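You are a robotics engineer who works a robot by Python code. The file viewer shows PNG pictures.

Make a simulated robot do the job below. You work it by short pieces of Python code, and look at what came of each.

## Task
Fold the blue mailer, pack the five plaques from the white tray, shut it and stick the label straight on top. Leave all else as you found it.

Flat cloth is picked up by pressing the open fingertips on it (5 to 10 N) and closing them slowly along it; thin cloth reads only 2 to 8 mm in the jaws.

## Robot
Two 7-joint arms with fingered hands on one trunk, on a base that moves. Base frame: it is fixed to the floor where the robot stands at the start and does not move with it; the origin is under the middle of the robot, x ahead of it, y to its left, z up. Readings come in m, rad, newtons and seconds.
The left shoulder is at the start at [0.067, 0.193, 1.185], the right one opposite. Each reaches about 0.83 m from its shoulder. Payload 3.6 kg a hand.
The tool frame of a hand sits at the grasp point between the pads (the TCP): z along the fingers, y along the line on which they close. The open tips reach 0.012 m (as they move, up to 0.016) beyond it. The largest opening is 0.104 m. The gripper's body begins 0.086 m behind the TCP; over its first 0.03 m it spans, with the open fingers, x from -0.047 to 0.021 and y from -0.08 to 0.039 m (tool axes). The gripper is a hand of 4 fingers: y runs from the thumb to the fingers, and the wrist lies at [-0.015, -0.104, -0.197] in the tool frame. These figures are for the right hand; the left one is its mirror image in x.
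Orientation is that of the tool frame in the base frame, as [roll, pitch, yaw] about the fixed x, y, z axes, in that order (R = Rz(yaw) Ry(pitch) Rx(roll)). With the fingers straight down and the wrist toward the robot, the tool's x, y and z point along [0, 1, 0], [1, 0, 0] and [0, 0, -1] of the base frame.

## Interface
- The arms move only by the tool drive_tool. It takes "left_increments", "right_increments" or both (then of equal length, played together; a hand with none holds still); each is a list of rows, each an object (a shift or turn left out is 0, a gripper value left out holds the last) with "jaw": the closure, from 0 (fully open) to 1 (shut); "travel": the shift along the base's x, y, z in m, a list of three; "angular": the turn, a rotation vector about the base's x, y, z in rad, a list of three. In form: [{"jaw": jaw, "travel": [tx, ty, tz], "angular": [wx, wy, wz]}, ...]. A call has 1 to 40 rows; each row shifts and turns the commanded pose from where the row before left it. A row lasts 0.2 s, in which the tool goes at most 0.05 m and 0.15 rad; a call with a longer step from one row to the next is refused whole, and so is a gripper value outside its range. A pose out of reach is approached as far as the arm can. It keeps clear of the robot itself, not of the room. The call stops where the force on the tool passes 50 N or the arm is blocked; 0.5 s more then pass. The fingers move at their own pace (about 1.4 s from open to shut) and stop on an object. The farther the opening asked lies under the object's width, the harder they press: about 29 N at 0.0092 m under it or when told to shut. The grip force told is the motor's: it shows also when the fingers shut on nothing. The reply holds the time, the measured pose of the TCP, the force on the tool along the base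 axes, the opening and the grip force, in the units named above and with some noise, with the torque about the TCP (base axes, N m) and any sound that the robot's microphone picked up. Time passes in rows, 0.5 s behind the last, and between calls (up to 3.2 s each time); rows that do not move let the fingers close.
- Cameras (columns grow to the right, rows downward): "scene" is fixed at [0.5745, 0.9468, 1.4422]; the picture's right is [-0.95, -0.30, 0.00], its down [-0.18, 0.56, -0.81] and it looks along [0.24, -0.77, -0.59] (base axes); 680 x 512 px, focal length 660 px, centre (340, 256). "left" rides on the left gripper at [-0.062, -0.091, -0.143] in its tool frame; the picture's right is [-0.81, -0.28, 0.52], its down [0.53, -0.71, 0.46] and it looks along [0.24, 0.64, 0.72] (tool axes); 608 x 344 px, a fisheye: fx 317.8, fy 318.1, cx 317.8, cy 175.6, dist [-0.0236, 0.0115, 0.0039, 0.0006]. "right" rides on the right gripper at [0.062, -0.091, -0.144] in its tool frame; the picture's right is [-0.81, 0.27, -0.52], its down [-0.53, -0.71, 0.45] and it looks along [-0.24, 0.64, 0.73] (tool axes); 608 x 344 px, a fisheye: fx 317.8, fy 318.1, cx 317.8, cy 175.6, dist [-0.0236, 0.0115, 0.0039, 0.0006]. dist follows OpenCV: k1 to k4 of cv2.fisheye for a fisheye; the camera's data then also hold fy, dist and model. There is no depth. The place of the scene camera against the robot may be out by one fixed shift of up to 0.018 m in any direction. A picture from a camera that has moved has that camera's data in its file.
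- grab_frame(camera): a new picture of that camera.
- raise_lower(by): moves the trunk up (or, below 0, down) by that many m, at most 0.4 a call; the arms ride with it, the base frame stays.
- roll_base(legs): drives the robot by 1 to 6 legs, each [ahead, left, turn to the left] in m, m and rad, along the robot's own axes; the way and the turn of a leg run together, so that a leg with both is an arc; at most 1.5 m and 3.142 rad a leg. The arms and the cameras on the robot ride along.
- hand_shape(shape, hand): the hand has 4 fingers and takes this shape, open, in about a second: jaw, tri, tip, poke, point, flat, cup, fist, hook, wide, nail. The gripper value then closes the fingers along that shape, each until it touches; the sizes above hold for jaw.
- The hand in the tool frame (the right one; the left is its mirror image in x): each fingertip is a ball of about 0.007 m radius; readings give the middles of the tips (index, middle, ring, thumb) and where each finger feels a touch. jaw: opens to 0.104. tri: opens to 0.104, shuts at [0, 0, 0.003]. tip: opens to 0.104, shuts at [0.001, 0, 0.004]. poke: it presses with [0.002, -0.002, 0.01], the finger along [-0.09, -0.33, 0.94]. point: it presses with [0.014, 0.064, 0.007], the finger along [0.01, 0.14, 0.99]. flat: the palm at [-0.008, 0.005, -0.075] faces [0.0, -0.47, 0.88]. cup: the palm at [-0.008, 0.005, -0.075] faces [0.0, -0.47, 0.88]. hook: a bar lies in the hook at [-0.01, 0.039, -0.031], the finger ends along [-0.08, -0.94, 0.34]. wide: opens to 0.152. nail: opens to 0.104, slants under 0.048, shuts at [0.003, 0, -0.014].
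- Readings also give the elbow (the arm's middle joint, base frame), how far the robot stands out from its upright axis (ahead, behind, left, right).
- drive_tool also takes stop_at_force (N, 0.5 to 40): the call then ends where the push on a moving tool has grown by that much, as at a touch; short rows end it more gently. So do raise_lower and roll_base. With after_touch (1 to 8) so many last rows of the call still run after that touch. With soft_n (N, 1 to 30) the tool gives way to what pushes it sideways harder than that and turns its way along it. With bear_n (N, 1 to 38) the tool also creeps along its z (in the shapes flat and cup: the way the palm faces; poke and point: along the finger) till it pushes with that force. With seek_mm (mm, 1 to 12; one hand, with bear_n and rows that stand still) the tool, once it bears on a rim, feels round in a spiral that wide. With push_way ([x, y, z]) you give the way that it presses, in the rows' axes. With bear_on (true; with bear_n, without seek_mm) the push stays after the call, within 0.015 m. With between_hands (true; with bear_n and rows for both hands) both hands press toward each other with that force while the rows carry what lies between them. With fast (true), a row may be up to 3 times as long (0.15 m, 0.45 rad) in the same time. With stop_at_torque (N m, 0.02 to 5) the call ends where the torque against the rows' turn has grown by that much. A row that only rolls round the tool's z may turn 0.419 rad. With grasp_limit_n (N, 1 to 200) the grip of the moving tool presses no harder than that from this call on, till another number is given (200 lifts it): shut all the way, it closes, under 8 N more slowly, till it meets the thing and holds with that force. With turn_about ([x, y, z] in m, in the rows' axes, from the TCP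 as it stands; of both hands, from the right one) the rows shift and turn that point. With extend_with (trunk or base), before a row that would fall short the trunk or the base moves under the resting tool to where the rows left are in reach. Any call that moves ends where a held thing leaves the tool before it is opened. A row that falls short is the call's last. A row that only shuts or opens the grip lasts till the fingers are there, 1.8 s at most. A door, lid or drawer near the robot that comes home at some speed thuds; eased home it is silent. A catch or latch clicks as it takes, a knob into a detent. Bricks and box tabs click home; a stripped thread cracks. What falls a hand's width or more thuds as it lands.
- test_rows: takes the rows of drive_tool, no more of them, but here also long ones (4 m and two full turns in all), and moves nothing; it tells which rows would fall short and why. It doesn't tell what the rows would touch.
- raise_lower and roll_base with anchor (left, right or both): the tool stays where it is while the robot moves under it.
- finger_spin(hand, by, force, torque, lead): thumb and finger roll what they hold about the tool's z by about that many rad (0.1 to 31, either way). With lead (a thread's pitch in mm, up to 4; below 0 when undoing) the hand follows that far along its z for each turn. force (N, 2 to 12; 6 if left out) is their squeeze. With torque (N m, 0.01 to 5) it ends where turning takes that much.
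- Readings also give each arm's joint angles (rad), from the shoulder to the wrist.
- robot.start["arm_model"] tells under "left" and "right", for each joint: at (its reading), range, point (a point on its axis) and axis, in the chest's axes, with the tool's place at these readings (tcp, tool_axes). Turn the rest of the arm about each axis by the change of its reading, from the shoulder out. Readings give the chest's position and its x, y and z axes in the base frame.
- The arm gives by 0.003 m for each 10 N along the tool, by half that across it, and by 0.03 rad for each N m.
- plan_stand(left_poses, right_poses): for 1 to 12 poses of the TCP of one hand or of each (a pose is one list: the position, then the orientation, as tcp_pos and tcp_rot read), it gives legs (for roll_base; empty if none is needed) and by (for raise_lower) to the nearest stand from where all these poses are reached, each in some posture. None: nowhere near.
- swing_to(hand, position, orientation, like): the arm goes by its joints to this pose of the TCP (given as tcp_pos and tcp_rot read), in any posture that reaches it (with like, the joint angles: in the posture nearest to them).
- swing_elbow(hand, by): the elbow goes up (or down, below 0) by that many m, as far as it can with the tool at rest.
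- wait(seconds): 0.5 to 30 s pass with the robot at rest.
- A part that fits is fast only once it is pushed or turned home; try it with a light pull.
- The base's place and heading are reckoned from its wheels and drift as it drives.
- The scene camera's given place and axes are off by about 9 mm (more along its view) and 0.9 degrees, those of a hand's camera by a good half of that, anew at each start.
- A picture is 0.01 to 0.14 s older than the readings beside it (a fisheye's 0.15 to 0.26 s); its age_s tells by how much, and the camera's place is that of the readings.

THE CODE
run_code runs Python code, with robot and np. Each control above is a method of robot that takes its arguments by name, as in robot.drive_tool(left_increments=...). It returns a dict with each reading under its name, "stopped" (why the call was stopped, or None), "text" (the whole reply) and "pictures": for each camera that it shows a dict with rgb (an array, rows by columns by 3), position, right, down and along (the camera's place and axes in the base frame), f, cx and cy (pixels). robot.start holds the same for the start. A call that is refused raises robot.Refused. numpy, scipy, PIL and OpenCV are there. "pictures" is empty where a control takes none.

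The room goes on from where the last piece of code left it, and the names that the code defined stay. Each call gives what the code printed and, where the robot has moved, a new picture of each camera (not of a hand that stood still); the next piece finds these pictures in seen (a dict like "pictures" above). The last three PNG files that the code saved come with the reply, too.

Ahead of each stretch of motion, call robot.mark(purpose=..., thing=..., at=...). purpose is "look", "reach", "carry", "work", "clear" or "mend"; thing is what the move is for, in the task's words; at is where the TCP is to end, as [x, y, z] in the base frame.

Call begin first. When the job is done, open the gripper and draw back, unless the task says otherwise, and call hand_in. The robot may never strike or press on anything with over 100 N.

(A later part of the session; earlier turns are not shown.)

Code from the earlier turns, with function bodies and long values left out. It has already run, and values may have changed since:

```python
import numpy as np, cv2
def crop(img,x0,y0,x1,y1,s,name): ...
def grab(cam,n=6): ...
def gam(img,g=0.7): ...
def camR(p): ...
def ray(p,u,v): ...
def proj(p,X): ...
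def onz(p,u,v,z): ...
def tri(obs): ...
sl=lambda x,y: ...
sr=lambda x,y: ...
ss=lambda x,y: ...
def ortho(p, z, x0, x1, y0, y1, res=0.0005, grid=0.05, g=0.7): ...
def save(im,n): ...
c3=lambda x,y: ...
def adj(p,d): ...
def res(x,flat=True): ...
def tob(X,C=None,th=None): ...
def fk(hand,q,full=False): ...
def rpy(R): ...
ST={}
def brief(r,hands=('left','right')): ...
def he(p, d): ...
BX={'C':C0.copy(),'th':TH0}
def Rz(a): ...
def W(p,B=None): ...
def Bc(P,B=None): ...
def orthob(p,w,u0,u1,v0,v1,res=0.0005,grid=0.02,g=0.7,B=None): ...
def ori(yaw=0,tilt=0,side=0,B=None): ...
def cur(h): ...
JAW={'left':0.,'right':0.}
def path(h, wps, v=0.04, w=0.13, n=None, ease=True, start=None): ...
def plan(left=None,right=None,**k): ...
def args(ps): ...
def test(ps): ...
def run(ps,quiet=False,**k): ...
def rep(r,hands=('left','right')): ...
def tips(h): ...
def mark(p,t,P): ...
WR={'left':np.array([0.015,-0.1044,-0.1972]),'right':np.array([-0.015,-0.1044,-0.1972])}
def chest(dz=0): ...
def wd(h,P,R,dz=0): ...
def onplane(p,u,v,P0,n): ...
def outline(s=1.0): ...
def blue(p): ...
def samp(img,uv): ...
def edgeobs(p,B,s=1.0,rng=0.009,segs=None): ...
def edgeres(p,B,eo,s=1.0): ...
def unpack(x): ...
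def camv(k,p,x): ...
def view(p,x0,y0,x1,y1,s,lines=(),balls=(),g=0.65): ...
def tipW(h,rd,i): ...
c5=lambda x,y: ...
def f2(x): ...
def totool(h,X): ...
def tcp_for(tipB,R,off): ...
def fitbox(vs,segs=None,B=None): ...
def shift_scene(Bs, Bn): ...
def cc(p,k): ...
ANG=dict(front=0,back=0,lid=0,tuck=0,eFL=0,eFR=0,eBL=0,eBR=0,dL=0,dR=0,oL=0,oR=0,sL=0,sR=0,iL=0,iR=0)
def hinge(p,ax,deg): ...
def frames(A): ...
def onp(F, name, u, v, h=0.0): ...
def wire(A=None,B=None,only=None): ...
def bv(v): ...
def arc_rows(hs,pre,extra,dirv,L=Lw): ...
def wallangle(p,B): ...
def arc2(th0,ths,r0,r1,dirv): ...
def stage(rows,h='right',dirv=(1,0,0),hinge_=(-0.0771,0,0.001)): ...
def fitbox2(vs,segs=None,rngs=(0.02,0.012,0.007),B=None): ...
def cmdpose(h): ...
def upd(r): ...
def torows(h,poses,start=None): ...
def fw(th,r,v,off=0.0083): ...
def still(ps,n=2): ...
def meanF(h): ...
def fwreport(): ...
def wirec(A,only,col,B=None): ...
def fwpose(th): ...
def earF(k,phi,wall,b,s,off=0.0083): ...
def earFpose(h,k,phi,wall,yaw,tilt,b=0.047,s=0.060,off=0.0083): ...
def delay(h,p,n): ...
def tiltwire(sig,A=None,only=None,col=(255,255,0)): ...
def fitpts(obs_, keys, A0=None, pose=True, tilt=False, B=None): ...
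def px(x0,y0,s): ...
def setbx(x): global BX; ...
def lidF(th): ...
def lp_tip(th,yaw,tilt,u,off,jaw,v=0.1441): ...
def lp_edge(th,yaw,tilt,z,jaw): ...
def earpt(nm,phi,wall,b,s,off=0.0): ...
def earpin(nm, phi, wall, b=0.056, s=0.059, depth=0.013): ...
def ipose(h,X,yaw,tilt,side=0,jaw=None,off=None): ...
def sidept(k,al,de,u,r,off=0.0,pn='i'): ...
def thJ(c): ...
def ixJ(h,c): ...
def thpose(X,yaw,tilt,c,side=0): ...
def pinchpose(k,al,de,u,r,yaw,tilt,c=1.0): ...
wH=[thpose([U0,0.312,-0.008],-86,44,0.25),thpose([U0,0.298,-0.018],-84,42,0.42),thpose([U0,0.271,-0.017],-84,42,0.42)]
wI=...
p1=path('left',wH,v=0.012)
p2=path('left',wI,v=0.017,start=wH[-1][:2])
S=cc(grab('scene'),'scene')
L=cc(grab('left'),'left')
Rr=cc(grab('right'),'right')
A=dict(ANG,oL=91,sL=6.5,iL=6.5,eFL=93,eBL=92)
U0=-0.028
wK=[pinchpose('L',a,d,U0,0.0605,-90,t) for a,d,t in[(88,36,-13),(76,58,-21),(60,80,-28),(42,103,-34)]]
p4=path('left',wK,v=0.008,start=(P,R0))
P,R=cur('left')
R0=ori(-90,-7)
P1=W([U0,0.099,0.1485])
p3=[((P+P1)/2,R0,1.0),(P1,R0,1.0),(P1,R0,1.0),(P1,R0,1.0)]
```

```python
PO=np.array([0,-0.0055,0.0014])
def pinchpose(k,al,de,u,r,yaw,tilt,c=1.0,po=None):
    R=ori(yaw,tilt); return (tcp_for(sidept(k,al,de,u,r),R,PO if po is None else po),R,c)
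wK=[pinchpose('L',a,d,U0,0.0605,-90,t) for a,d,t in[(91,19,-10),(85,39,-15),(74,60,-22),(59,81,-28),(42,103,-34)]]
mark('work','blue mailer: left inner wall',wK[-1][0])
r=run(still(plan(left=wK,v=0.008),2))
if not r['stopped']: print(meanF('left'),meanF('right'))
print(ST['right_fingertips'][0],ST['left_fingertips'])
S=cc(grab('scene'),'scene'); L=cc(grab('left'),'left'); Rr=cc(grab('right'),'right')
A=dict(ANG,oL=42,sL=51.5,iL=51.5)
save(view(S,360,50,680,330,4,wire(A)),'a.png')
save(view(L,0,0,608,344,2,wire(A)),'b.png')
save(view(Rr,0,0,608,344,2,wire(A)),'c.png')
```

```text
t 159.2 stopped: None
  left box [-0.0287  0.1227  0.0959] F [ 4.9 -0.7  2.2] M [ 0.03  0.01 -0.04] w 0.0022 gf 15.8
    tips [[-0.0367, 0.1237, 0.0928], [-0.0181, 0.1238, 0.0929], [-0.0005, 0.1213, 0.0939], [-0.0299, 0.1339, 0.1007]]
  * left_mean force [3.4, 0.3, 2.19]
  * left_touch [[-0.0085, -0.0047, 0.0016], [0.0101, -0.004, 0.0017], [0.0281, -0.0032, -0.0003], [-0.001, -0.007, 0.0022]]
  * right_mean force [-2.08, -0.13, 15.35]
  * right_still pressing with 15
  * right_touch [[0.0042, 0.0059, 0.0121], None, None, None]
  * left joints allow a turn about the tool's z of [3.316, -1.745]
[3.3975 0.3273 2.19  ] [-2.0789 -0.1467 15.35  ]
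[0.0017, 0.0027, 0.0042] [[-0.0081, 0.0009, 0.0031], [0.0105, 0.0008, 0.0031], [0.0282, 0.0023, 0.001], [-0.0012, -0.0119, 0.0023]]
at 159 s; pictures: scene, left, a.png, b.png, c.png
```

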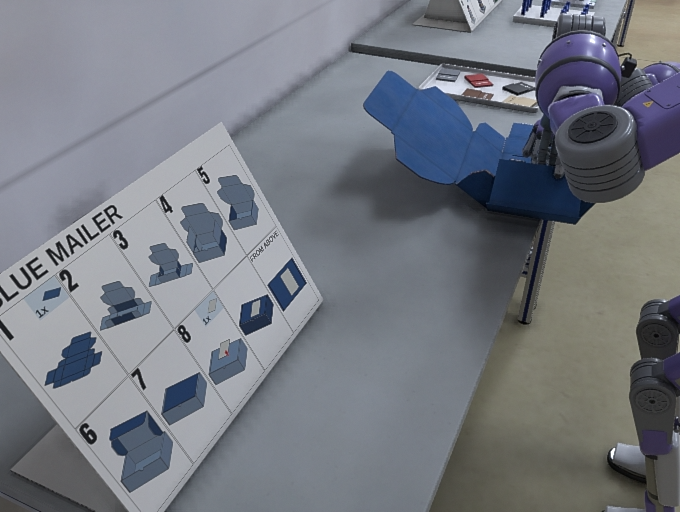

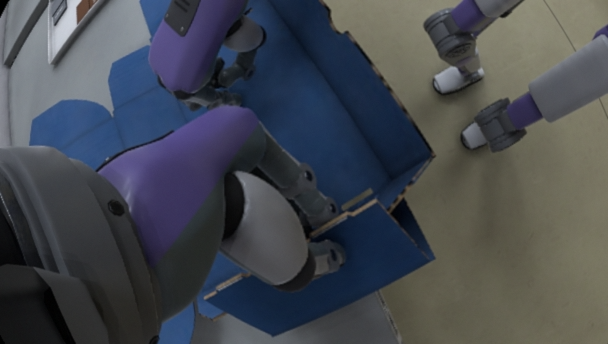

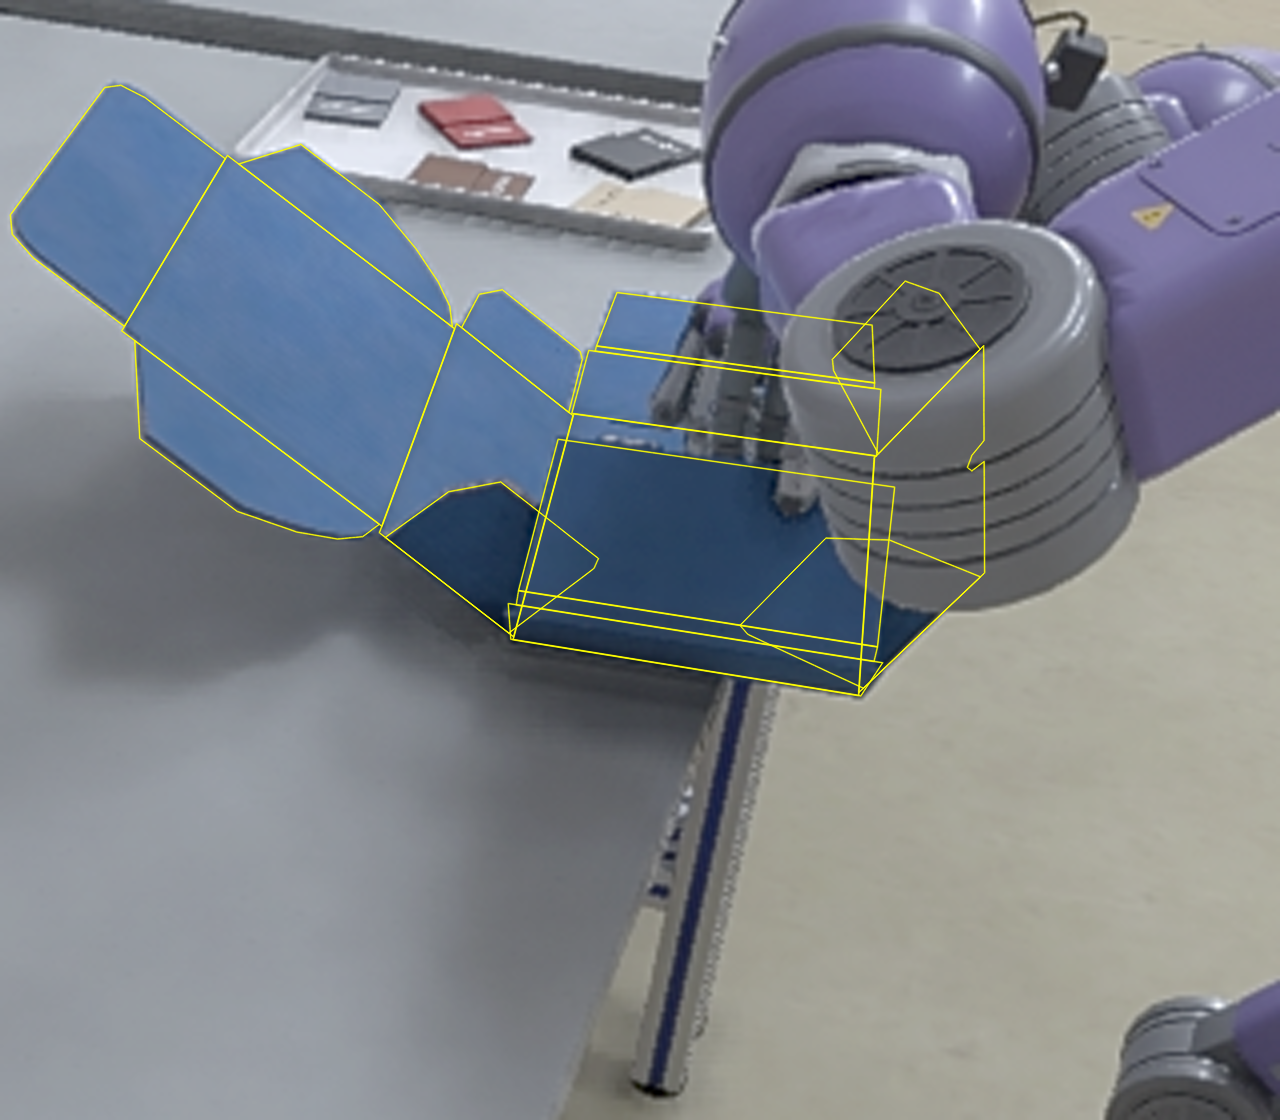

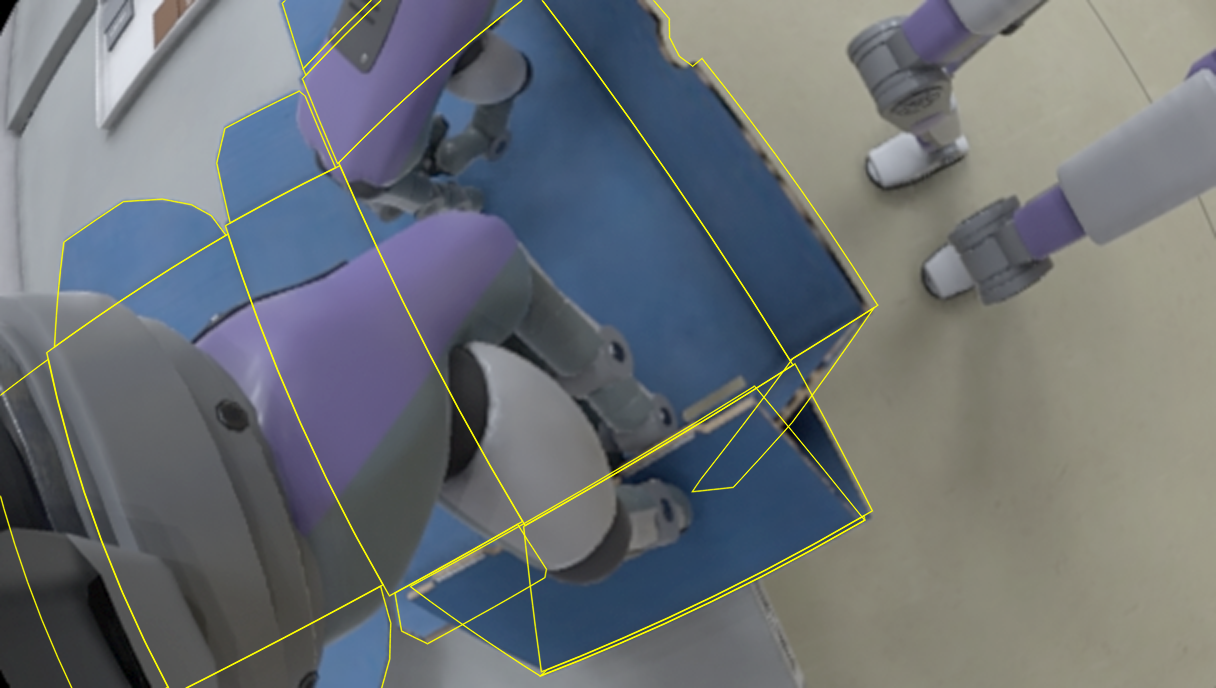

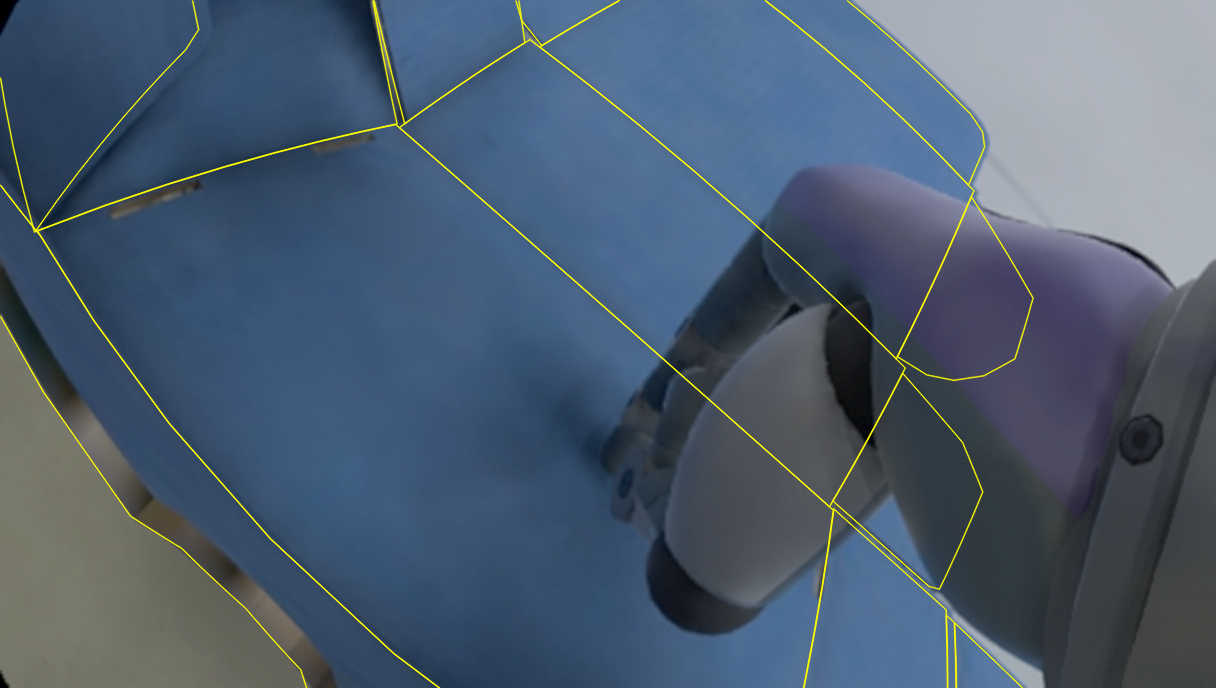

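```python
PO=np.array([0,-0.0055,0.0025])
wa=[pinchpose('L',44,82,U0,0.0605,-90,-25),pinchpose('L',44,64,U0,0.0605,-90,-14)]
pa=path('left',wa,v=0.014)
Pa,Ra,_=wa[-1]
Rh=ori(-60,0); Ph=W([0.008,0.005,0.015])
wb=[(Pa+np.array(bv([0,0.006,0.012])),ori(-88,-8),0.5),(W([-0.022,0.158,0.172]),ori(-82,0),0.45),(W([-0.008,0.085,0.160]),ori(-70,0),0.45),(W([0.006,0.015,0.075]),ori(-61,0),0.45),(Ph,Rh,0.45)]
pb=[(Pa,Ra,0.5)]*2
j0=JAW['left']; JAW['left']=0.5; pb+=path('left',wb,v=0.03,start=(Pa,Ra)); JAW['left']=j0
PR,RR=cmdpose('right')
Rw=ori(8,-10,20); Pw=W([0.078,-0.178,0.098])
wr=[(W([0.02,-0.04,0.05]),ori(17,12,2),0.0),(W([0.045,-0.10,0.10]),ori(13,2,10),0.0),(Pw,Rw,0.0)]
pr=path('right',wr,v=0.03,start=(PR,RR))
n0=len(pa)+2
pl=pa+pb; pr=[(PR,RR,0.0)]*n0+pr; pr+= [pr[-1]]*(len(pl)-len(pr))
print(len(pa),len(pb),len(pr),[round(wd('left',P,R),3) for P,R,j in pl],[round(wd('right',P,R),3) for P,R,j in pr])
print([round(float(np.linalg.norm(a[0]-b[0])),3) for a,b in zip(pl,pr)])
test({'left':pl,'right':pr})
```

```text
4 14 18 [np.float64(0.32), np.float64(0.307), np.float64(0.297), np.float64(0.294), np.float64(0.294), np.float64(0.294), np.float64(0.291), np.float64(0.283), np.float64(0.279), np.float64(0.275), np.float64(0.276), np.float64(0.281), np.float64(0.291), np.float64(0.304), np.float64(0.318), np.float64(0.332), np.float64(0.348), np.float64(0.356)] [np.float64(0.319), np.float64(0.319), np.float64(0.319), np.float64(0.319), np.float64(0.319), np.float64(0.319), np.float64(0.311), np.float64(0.301), np.float64(0.298), np.float64(0.299), np.float64(0.31), np.float64(0.33), np.float64(0.355), np.float64(0.384), np.float64(0.399), np.float64(0.399), np.float64(0.399), np.float64(0.399)]
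[0.19, 0.203, 0.216, 0.223, 0.223, 0.223, 0.224, 0.23, 0.236, 0.223, 0.207, 0.204, 0.203, 0.209, 0.21, 0.205, 0.208, 0.213]
{'left': 18, 'right': 18} every row is in reach
left fingertips at the last pose, as now bent (base frame): [[0.541, -0.249, 0.794], [0.557, -0.24, 0.793], [0.573, -0.232, 0.795], [0.541, -0.235, 0.795]]
right fingertips at the last pose, as now bent (base frame): [[0.617, -0.427, 0.873], [0.622, -0.454, 0.918], [0.622, -0.472, 0.92], [0.621, -0.438, 0.917]]
at 159 s; pictures: scene
```

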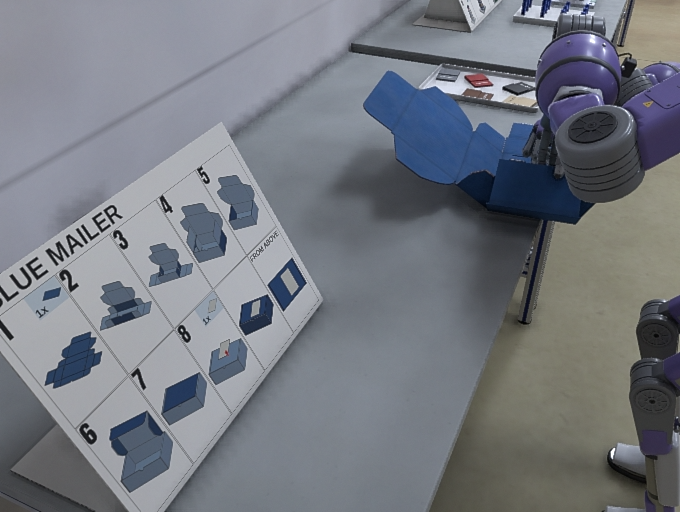

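```python
mark('reach','blue mailer: base (left) and right ears (right)',Ph)
r=run({'left':pl,'right':pr})
if not r['stopped']:
    mark('work','blue mailer: hold the base',Ph-[0,0,0.006])
    P,R=cur('left'); r=run({'left':[(P,R,0.45)]*3},bear_n=15,bear_on=True); print(ST['left_fingertips'])
    r=upd(robot.hand_shape(shape='wide',hand='right')); JAW['right']=0.0; rep(r); print(ST['right_fingertips'])
S=cc(grab('scene'),'scene'); L=cc(grab('left'),'left'); Rr=cc(grab('right'),'right')
ANG.update(oL=42,sL=25,iL=25)
save(view(S,360,30,680,310,4,wire()),'a.png')
save(view(L,0,0,608,344,2,wire()),'b.png')
save(view(Rr,0,0,608,344,2,wire()),'c.png')
```

```text
t 165.1 stopped: None
  left box [0.0083 0.006  0.0153] F [-0.8  0.8 -0.5] M [0.01 0.   0.02] w 0.0561 gf 0.1
    tips [[0.0207, -0.0276, 0.011], [0.0358, -0.019, 0.0115], [0.0511, -0.0111, 0.0139], [-0.01, 0.0377, 0.0121]]
  right box [ 0.0784 -0.1784  0.0966] F [ 0.2 -0.4  0.3] M [-0.01 -0.02  0.02] w 0.0 gf 0.1
    tips [[0.0776, -0.1745, 0.0942], [0.0856, -0.2029, 0.1383], [0.0856, -0.2202, 0.1402], [0.084, -0.1863, 0.138]]
  * left joints allow a turn about the tool's z of [3.491, -1.92]
  * right joints allow a turn about the tool's z of [2.967, -2.269]
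t 166.4 stopped: None
  left box [0.009  0.0022 0.0126] F [-0.5  2.4 17. ] M [ 0.15  0.11 -0.03] w 0.0572 gf 0.0
    tips [[0.0209, -0.0317, 0.009], [0.0359, -0.0231, 0.0088], [0.0518, -0.0149, 0.0113], [-0.0091, 0.0341, 0.01]]
  * left_mean force [0.45, 0.92, 12.99]
  * left_still pressing with 15
  * left_touch [[-0.01, 0.0375, 0.0117], [0.0092, 0.034, 0.0124], None, [-0.0032, -0.0411, 0.0117]]
  * right_mean force [-0.1, -0.12, -0.21]
  * left joints allow a turn about the tool's z of [3.491, -1.92]
[[-0.0067, 0.0353, 0.0037], [0.0106, 0.0354, 0.0039], [0.0285, 0.0363, 0.0013], [0.0003, -0.0367, 0.0025]]
t 167.3 stopped: None
  left box [0.009  0.0023 0.0125] F [-0.5  2.8 16.9] M [ 0.16  0.1  -0.03] w 0.0565 gf 0.1
    tips [[0.0213, -0.0321, 0.0089], [0.036, -0.0229, 0.0087], [0.0519, -0.0146, 0.0113], [-0.0093, 0.0342, 0.0099]]
  right box [ 0.078  -0.1778  0.0958] F [-0.1 -0.3 -0.3] M [ 0.01 -0.01 -0.03] w 0.145 gf 0.1
    tips [[0.1573, -0.1652, 0.0946], [0.155, -0.1807, 0.087], [0.1534, -0.198, 0.0832], [0.0033, -0.1927, 0.121]]
  * left_still pressing with 15
  * left_touch [[-0.0102, 0.0377, 0.0128], [0.0091, 0.034, 0.0112], None, [-0.0033, -0.041, 0.0108]]
[[0.0061, 0.0791, -0.0126], [-0.0109, 0.0762, -0.0099], [-0.0283, 0.073, -0.0115], [-0.0004, -0.0794, -0.0113]]
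at 167 s; pictures: scene, right, left, a.png, b.png, c.png
```

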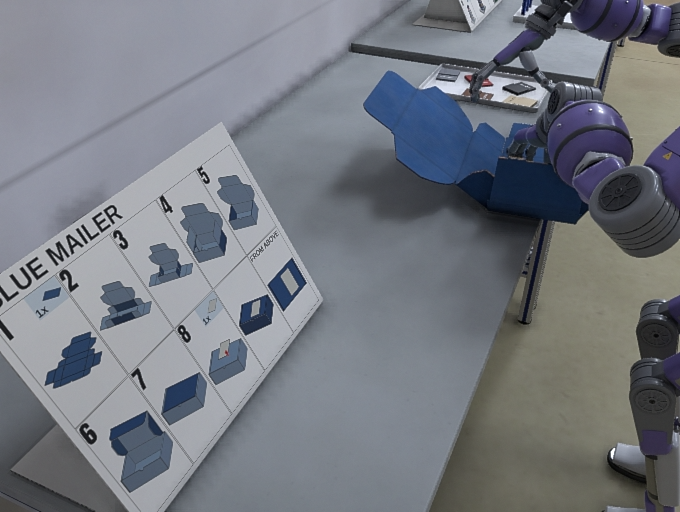

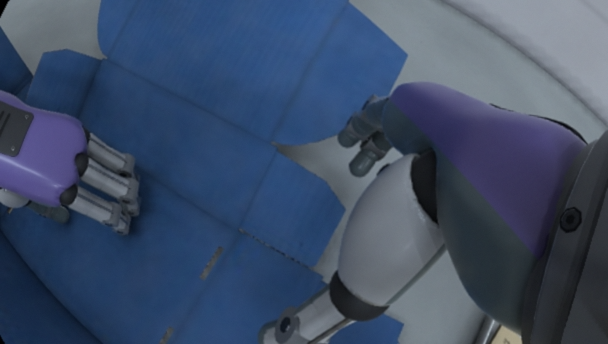

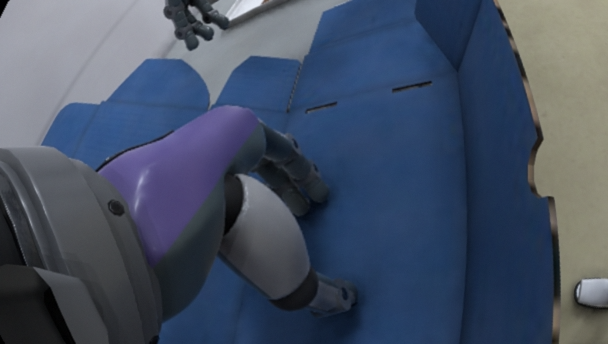

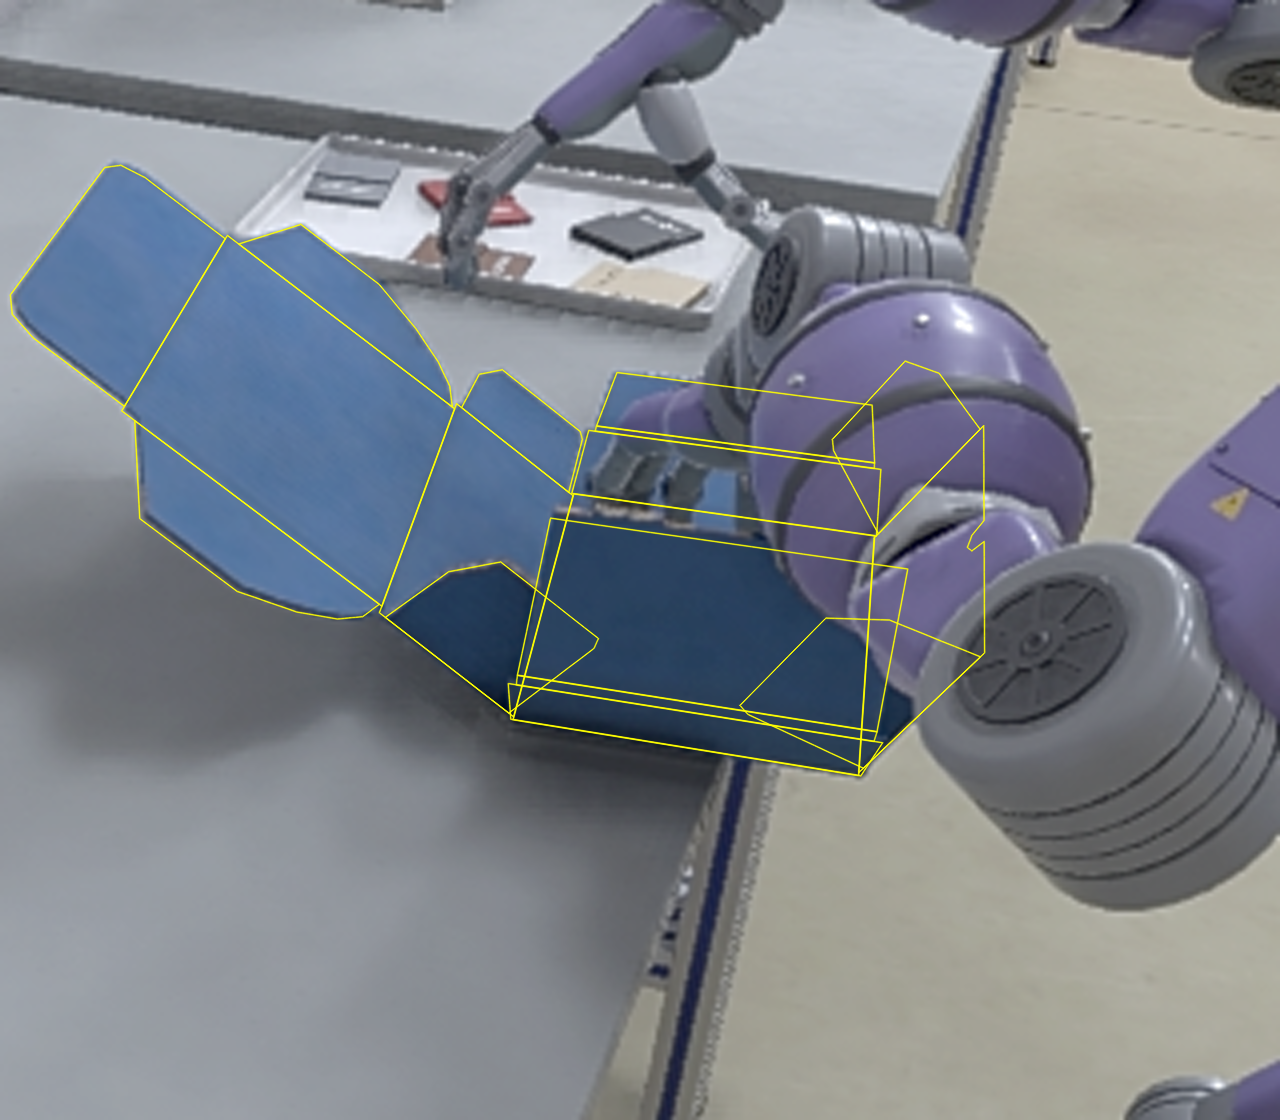

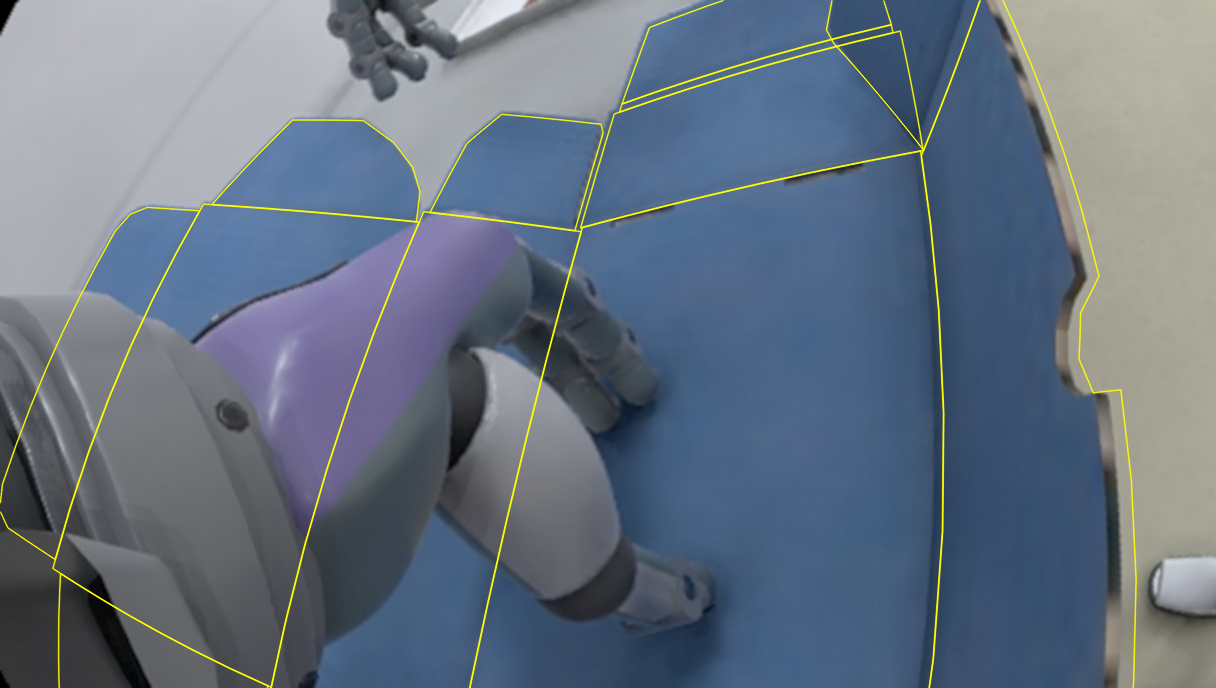

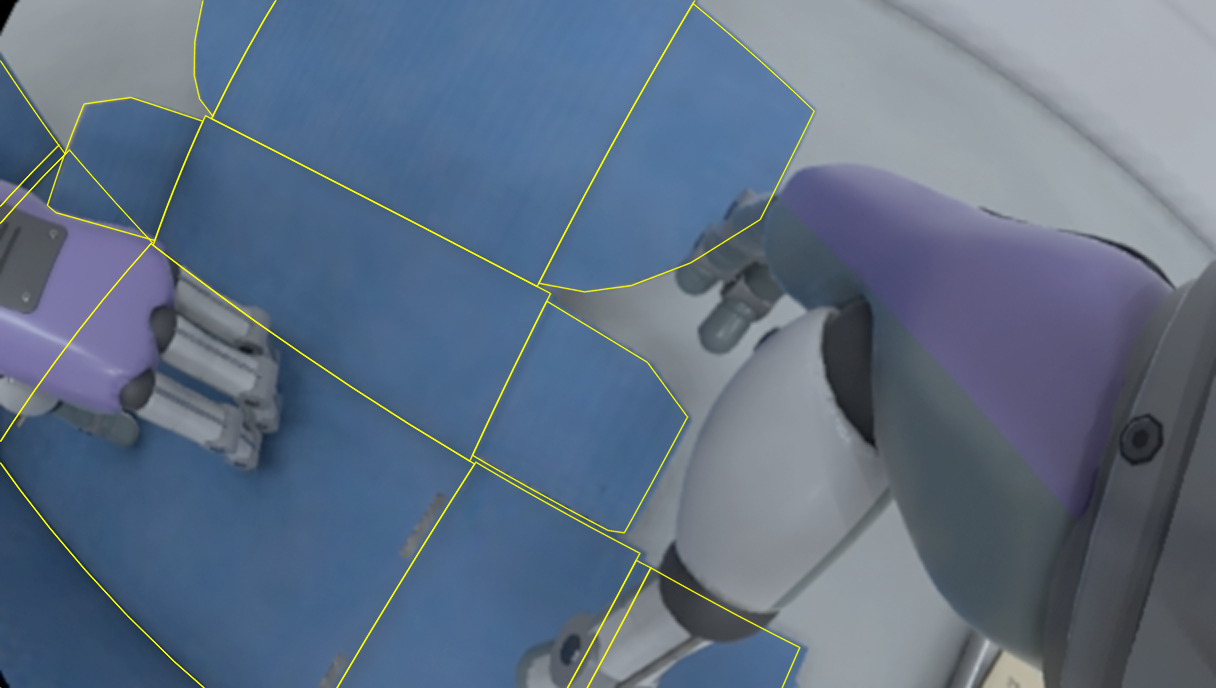

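```python
P,R=cur('right')
g=[(np.array([P+R@np.array([0,y,z]) for y in(-0.1,0.1)]),(0,255,0)) for z in(-0.09,-0.07,-0.05,-0.03,-0.01)]+[(np.array([P+R@np.array([0,y,z]) for z in(-0.09,-0.01)]),(0,255,0)) for y in(-0.08,-0.06,-0.04,0.04,0.06,0.08)]
save(view(S,455,20,575,115,10,g,[P+R@np.array(t) for t in ST['right_fingertips']]),'a.png')
save(view(L,130,0,560,130,3,wire(),[P+R@np.array(t) for t in ST['right_fingertips']]),'b.png')
c=px(360,30,4)
ob=[(S,'iL',(0.0715,0.283),c(556,511)),(S,'oL',(0.0785,0.2005),c(509,684))]
a=px(0,0,2)
ob+=[(L,'front',(-0.157,0.011),a(1102,394)),(L,'front',(-0.157,-0.011),a(1082,276))]
x=fitpts(ob,['oL','iL','front'],ANG,pose=False)
```

```text
du dv [0. 0.] yaw -0.00 tilt 0.00 {'oL': 41.8, 'iL': 33.4, 'front': 63.8} res [-0.7, -0.2, -0.2, 0.1, 0.6, -3.4, 0.1, -1.7]
at 167 s; pictures: a.png, b.png
```

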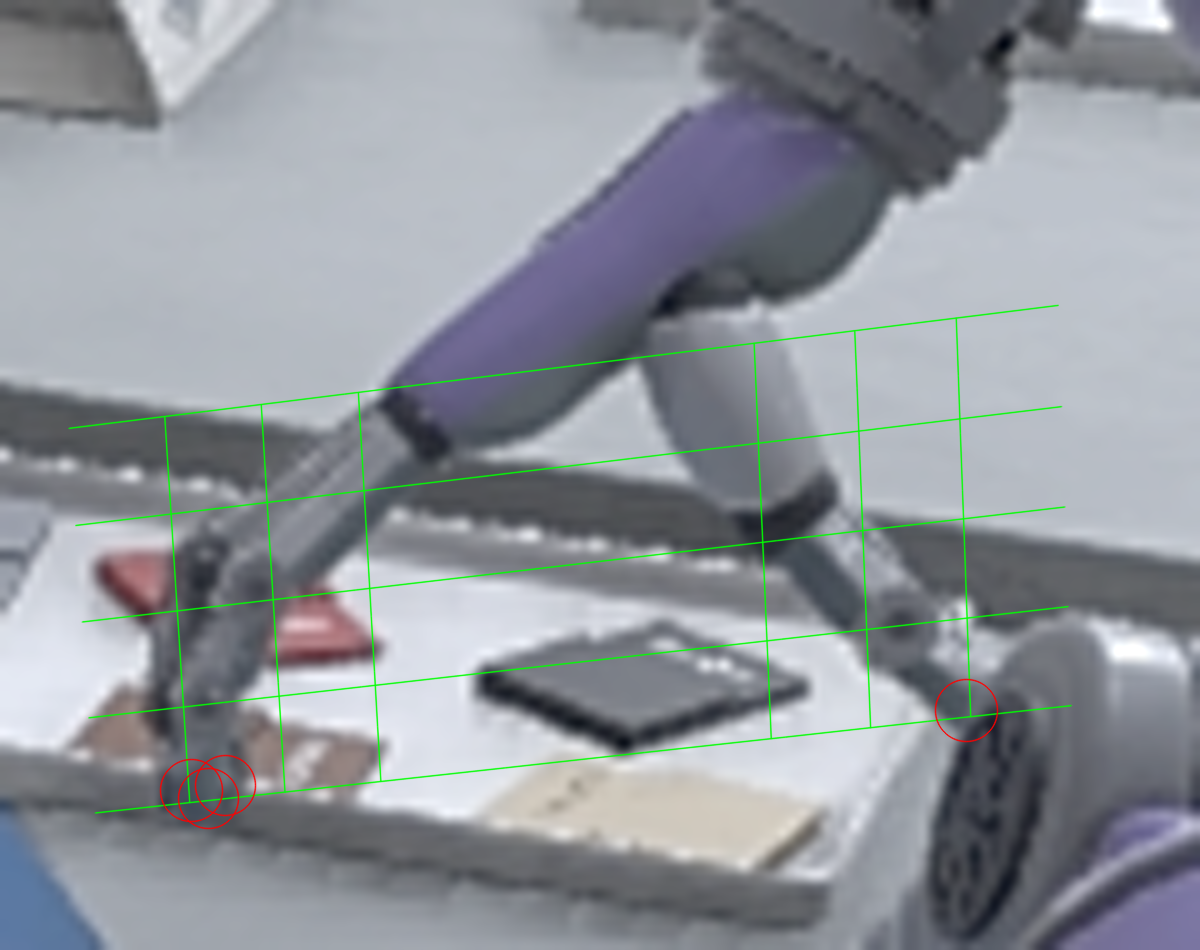

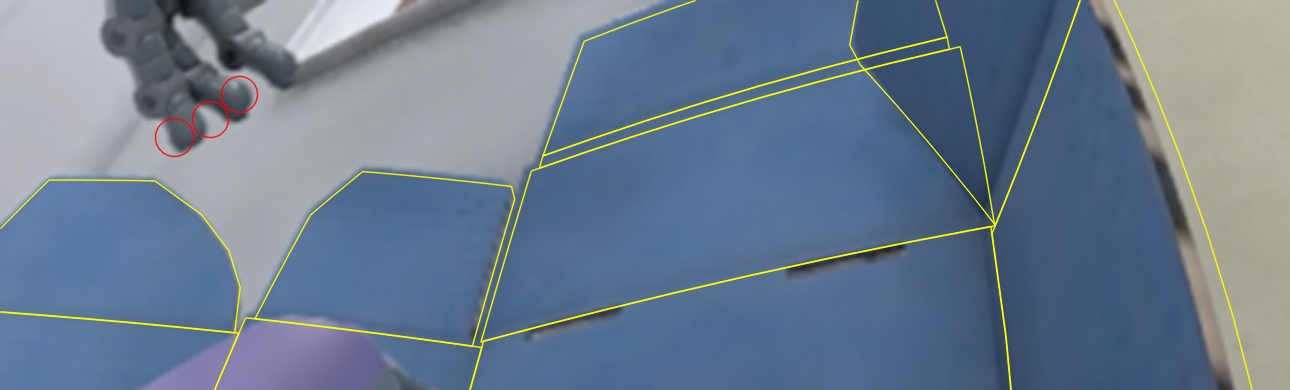

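```python
r=robot.grab_frame(camera='right'); print([k for k in r if k!='pictures'], r.get('text','')[:600])
r=robot.test_rows(right_increments=[{'travel':[0,0,0]}]); print(r['text'])
```

```text
['stopped', 'text', 'taken'] taken
every row is in reach
right fingertips at the last pose, as now bent (base frame): [[0.695, -0.418, 0.875], [0.694, -0.434, 0.868], [0.694, -0.451, 0.864], [0.539, -0.446, 0.903]]
at 167 s; pictures: scene
```

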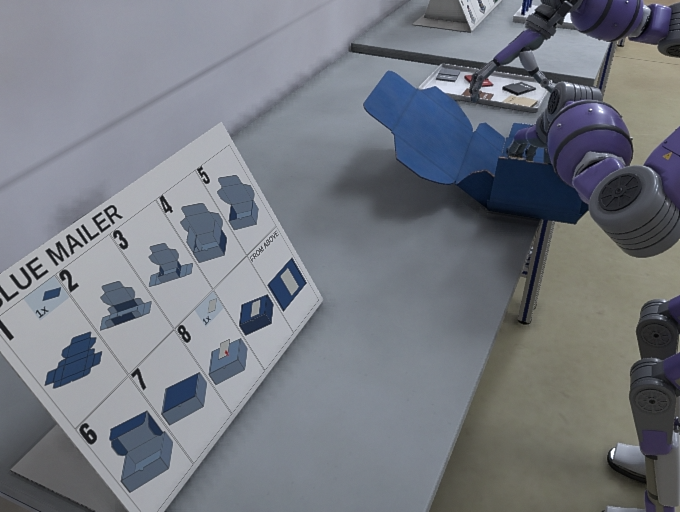

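```python
ANG.update(oL=42,sL=29,iL=29,front=63)
IW=np.array([0.006,0.083,-0.0145]); TW=np.array([0,-0.083,-0.0135])
def btop(s): return np.interp(s,[0,0.0485,0.073],[0.077,0.074,0.062])
def wpose(th,phi,yaw,tilt,side,s=0.040,depth=0.011,gap=0.0,c=0.0):
    R=ori(yaw,tilt,side); Rb=Rz(BX['th']).T@R; d=Rb@np.array([0,0.2,0.98])
    e=earpt('eBR',phi,th,btop(s),s); t=earpt('eBR',phi,th,btop(s+0.005),s+0.005)-e
    n=np.cross(t,d); n/=np.linalg.norm(n); n*=np.sign(n[0])
    return (tcp_for(e+(0.0078+gap)*n+depth*d,R,IW),R,c)
w1=[wpose(33,0,7,-20,20,depth=-0.022,gap=0.004),wpose(33,0,7,-22,20,gap=0.004)]
w2=[wpose(t,f,y,tl,sd) for t,f,y,tl,sd in[(44,4,8,-18,21),(58,7,11,-12,23),(72,9,14,-6,26),(85,12,15,-1,29),(92,21,15,0,30)]]
for P,R,j in w1+w2: print(Bc(P+R@IW),'ring',Bc(P+R@(IW+[-0.034,0,0])),'thumb',Bc(P+R@TW),round(wd('right',P,R),3))
print([earpt('eFR',29,63,b,s).round(4).tolist() for b,s in[(0.062,0.073),(0.074,0.0485),(0.075,0.03),(0.006,0.073)]])
p1=path('right',w1,v=0.018); p2=path('right',w2,v=0.012,start=w1[-1][:2]); t=test({'right':p1+p2})
```

```text
[ 0.1545 -0.1642  0.0595] ring [ 0.1544 -0.1964  0.0485] thumb [-0.0007 -0.1886  0.1134] 0.426
[ 0.1486 -0.1537  0.0283] ring [ 0.1481 -0.186   0.0175] thumb [-0.0047 -0.1779  0.0877] 0.433
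[ 0.1346 -0.1536  0.0426] ring [ 0.1353 -0.1856  0.031 ] thumb [-0.022  -0.1809  0.091 ] 0.409
[ 0.1192 -0.1533  0.0551] ring [ 0.1225 -0.1845  0.0421] thumb [-0.0399 -0.1894  0.0864] 0.388
[ 0.1017 -0.1526  0.0627] ring [ 0.1076 -0.1826  0.0479] thumb [-0.0576 -0.1974  0.0766] 0.377
[ 0.0835 -0.1519  0.0654] ring [ 0.091  -0.1806  0.049 ] thumb [-0.0756 -0.1994  0.0645] 0.369
[ 0.0682 -0.1509  0.064 ] ring [ 0.0758 -0.1794  0.047 ] thumb [-0.0909 -0.1984  0.0601] 0.361
[[-0.0737, -0.1804, 0.0717], [-0.0897, -0.1591, 0.077], [-0.0981, -0.143, 0.0738], [-0.0484, -0.1804, 0.0221]]
{'right': 13} every row is in reach
right fingertips at the last pose, as now bent (base frame): [[0.603, -0.403, 0.842], [0.604, -0.417, 0.833], [0.606, -0.433, 0.826], [0.448, -0.449, 0.839]]
at 167 s; pictures: scene
```

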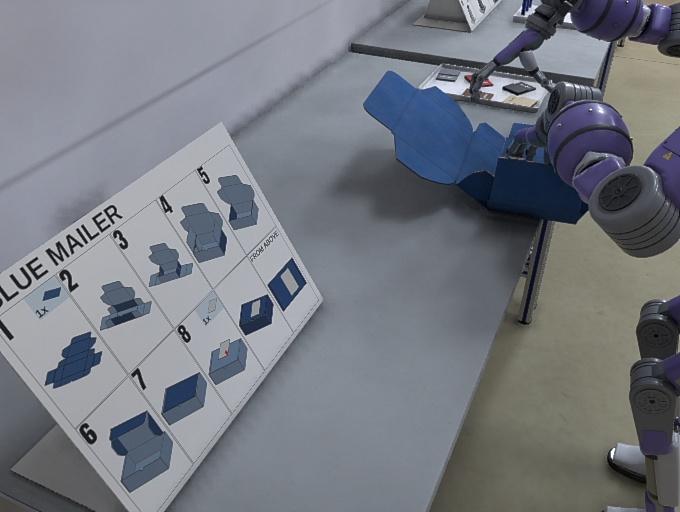

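```python
mark('reach','blue mailer: right back ear',w1[-1][0])
r=run({'right':p1}); print(ST['right_fingertips'],ST['left_fingertips'])
S=cc(grab('scene'),'scene'); L=cc(grab('left'),'left'); Rr=cc(grab('right'),'right')
P,R=cur('right'); bl=[P+R@np.array(t) for t in ST['right_fingertips']]
save(view(L,130,0,560,200,3,wire(),bl),'b.png')
save(view(Rr,0,0,608,344,2,wire(),bl),'c.png')
```

```text
t 168.9 stopped: None
  right box [ 0.0655 -0.1675  0.045 ] F [1.2 0.3 1.1] M [ 0.02 -0.02  0.  ] w 0.1515 gf 0.0
    tips [[0.1468, -0.1566, 0.0289], [0.1469, -0.1721, 0.0218], [0.1491, -0.1887, 0.0194], [-0.0058, -0.1816, 0.0888]]
  * left_still pressing with 15
  * left_touch [None, [0.0092, 0.0365, 0.0118], None, [-0.0036, -0.0411, 0.0119]]
  * right joints allow a turn about the tool's z of [2.443, -1.745]
[[0.0061, 0.0822, -0.0144], [-0.0109, 0.0831, -0.0128], [-0.0274, 0.0841, -0.0165], [-0.0002, -0.0836, -0.0146]] [[-0.0044, 0.0358, 0.0027], [0.0108, 0.0364, 0.0036], [0.0285, 0.0363, 0.0013], [0.0001, -0.0365, 0.0033]]
at 169 s; pictures: scene, right, b.png, c.png
```

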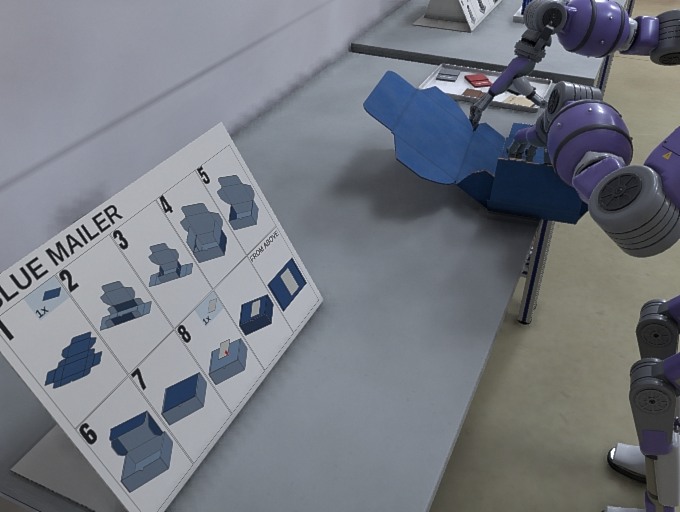

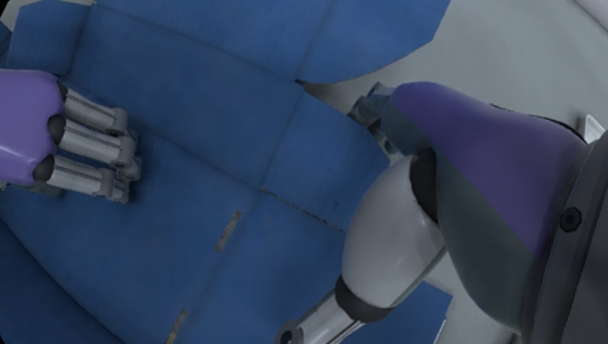

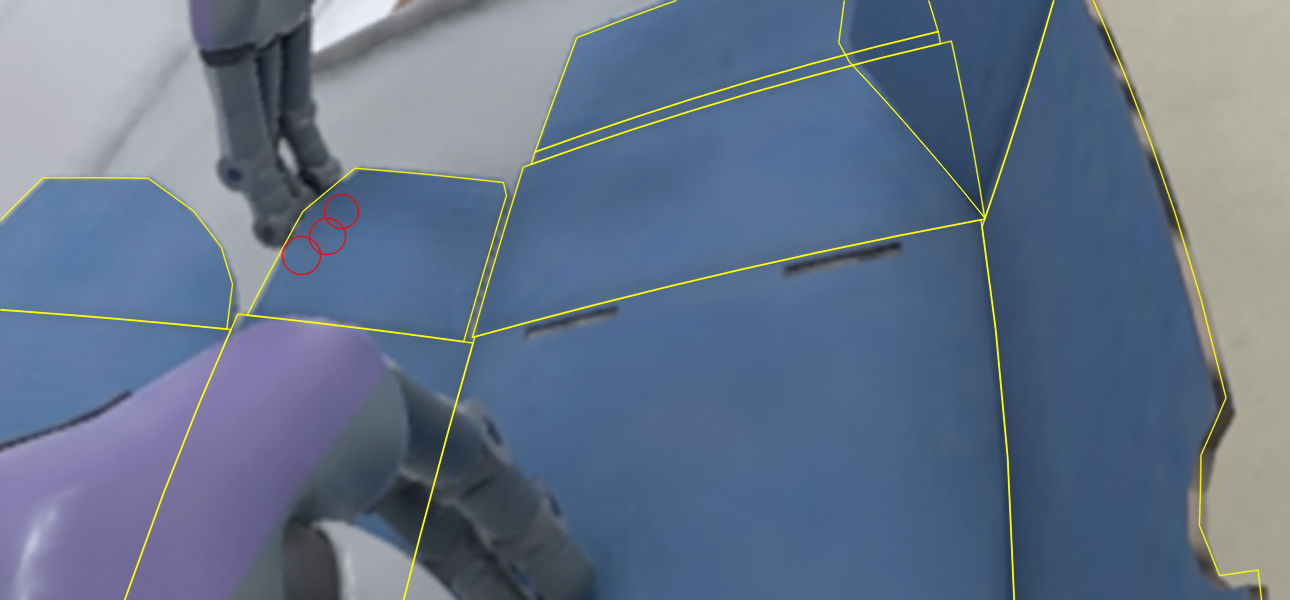

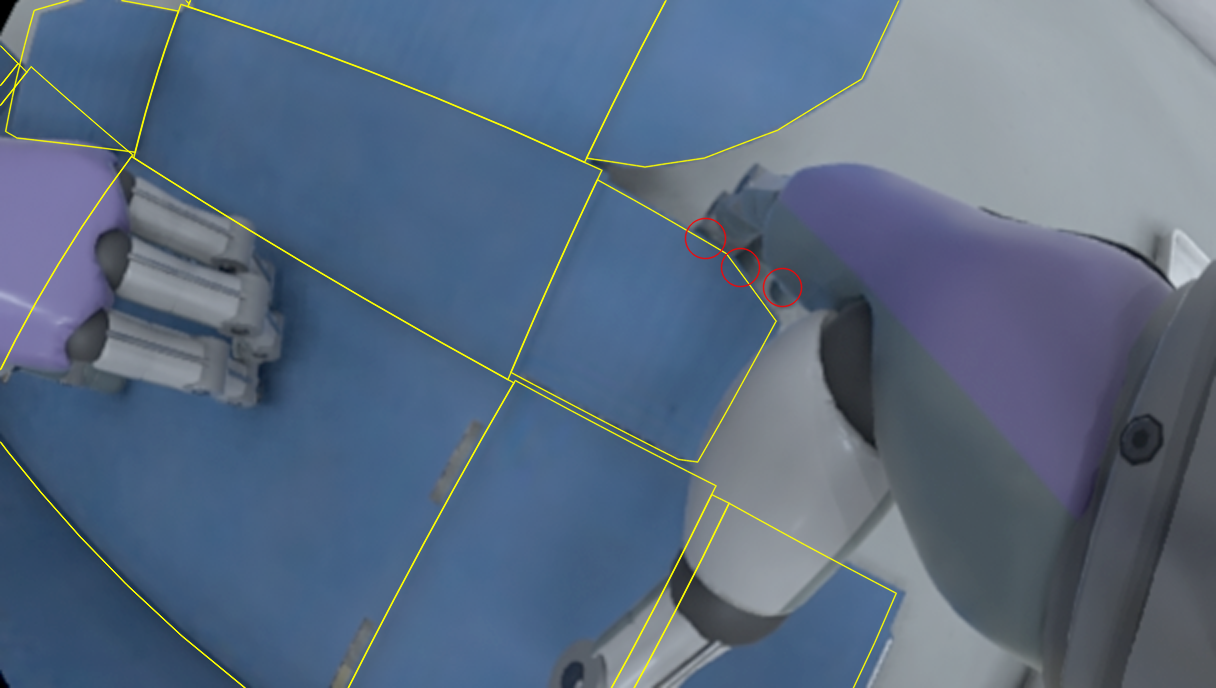

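```python
IW=np.array([0.006,0.0825,-0.0144]); TW=np.array([0,-0.0836,-0.0146])
w2=[wpose(t,f,y,tl,sd,s=0.039) for t,f,y,tl,sd in[(44,4,8,-18,21),(58,7,11,-12,23),(72,9,14,-6,26),(85,12,15,-1,29),(91.5,19,15,0,30)]]
mark('work','blue mailer: back wall',w2[-1][0])
r=run(still(plan(right=w2,v=0.012),2)); print(ST['right_fingertips'])
if not r['stopped']: print(meanF('left'),meanF('right'))
S=cc(grab('scene'),'scene'); L=cc(grab('left'),'left'); Rr=cc(grab('right'),'right')
P,R=cur('right'); bl=[P+R@np.array(t) for t in ST['right_fingertips']]
A=dict(ANG,back=91.5,eBR=19,eBL=87,lid=0)
save(view(S,400,0,680,280,4,wire(A),bl),'a.png')
save(view(L,0,0,608,344,2,wire(A),bl),'b.png')
save(view(Rr,0,0,608,344,2,wire(A),bl),'c.png')
```

```text
t 171.0 stopped: None
  right box [-0.0082 -0.1675  0.0487] F [ 1.2 -1.9  0.8] M [-0.01  0.01 -0.12] w 0.1516 gf 0.0
    tips [[0.0718, -0.1486, 0.064], [0.0762, -0.1619, 0.0541], [0.0812, -0.1772, 0.0491], [-0.0872, -0.1958, 0.0615]]
  * left_mean force [0.03, 1.21, 15.14]
  * left_still pressing with 15
  * left_touch [None, [0.0088, 0.0353, 0.0122], None, [-0.0043, -0.0418, 0.0109]]
  * right_mean force [1.87, -0.45, 0.44]
  * right_touch [[0.0116, 0.0779, -0.0172], None, None, None]
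  * right joints allow a turn about the tool's z of [2.618, -3.142]
[[0.0061, 0.0822, -0.0144], [-0.0109, 0.0831, -0.0128], [-0.0274, 0.0841, -0.0165], [-0.0002, -0.0836, -0.0146]]
[ 0.0203  1.2102 15.14  ] [ 1.8736 -0.435   0.44  ]
at 171 s; pictures: scene, right, a.png, b.png, c.png
```

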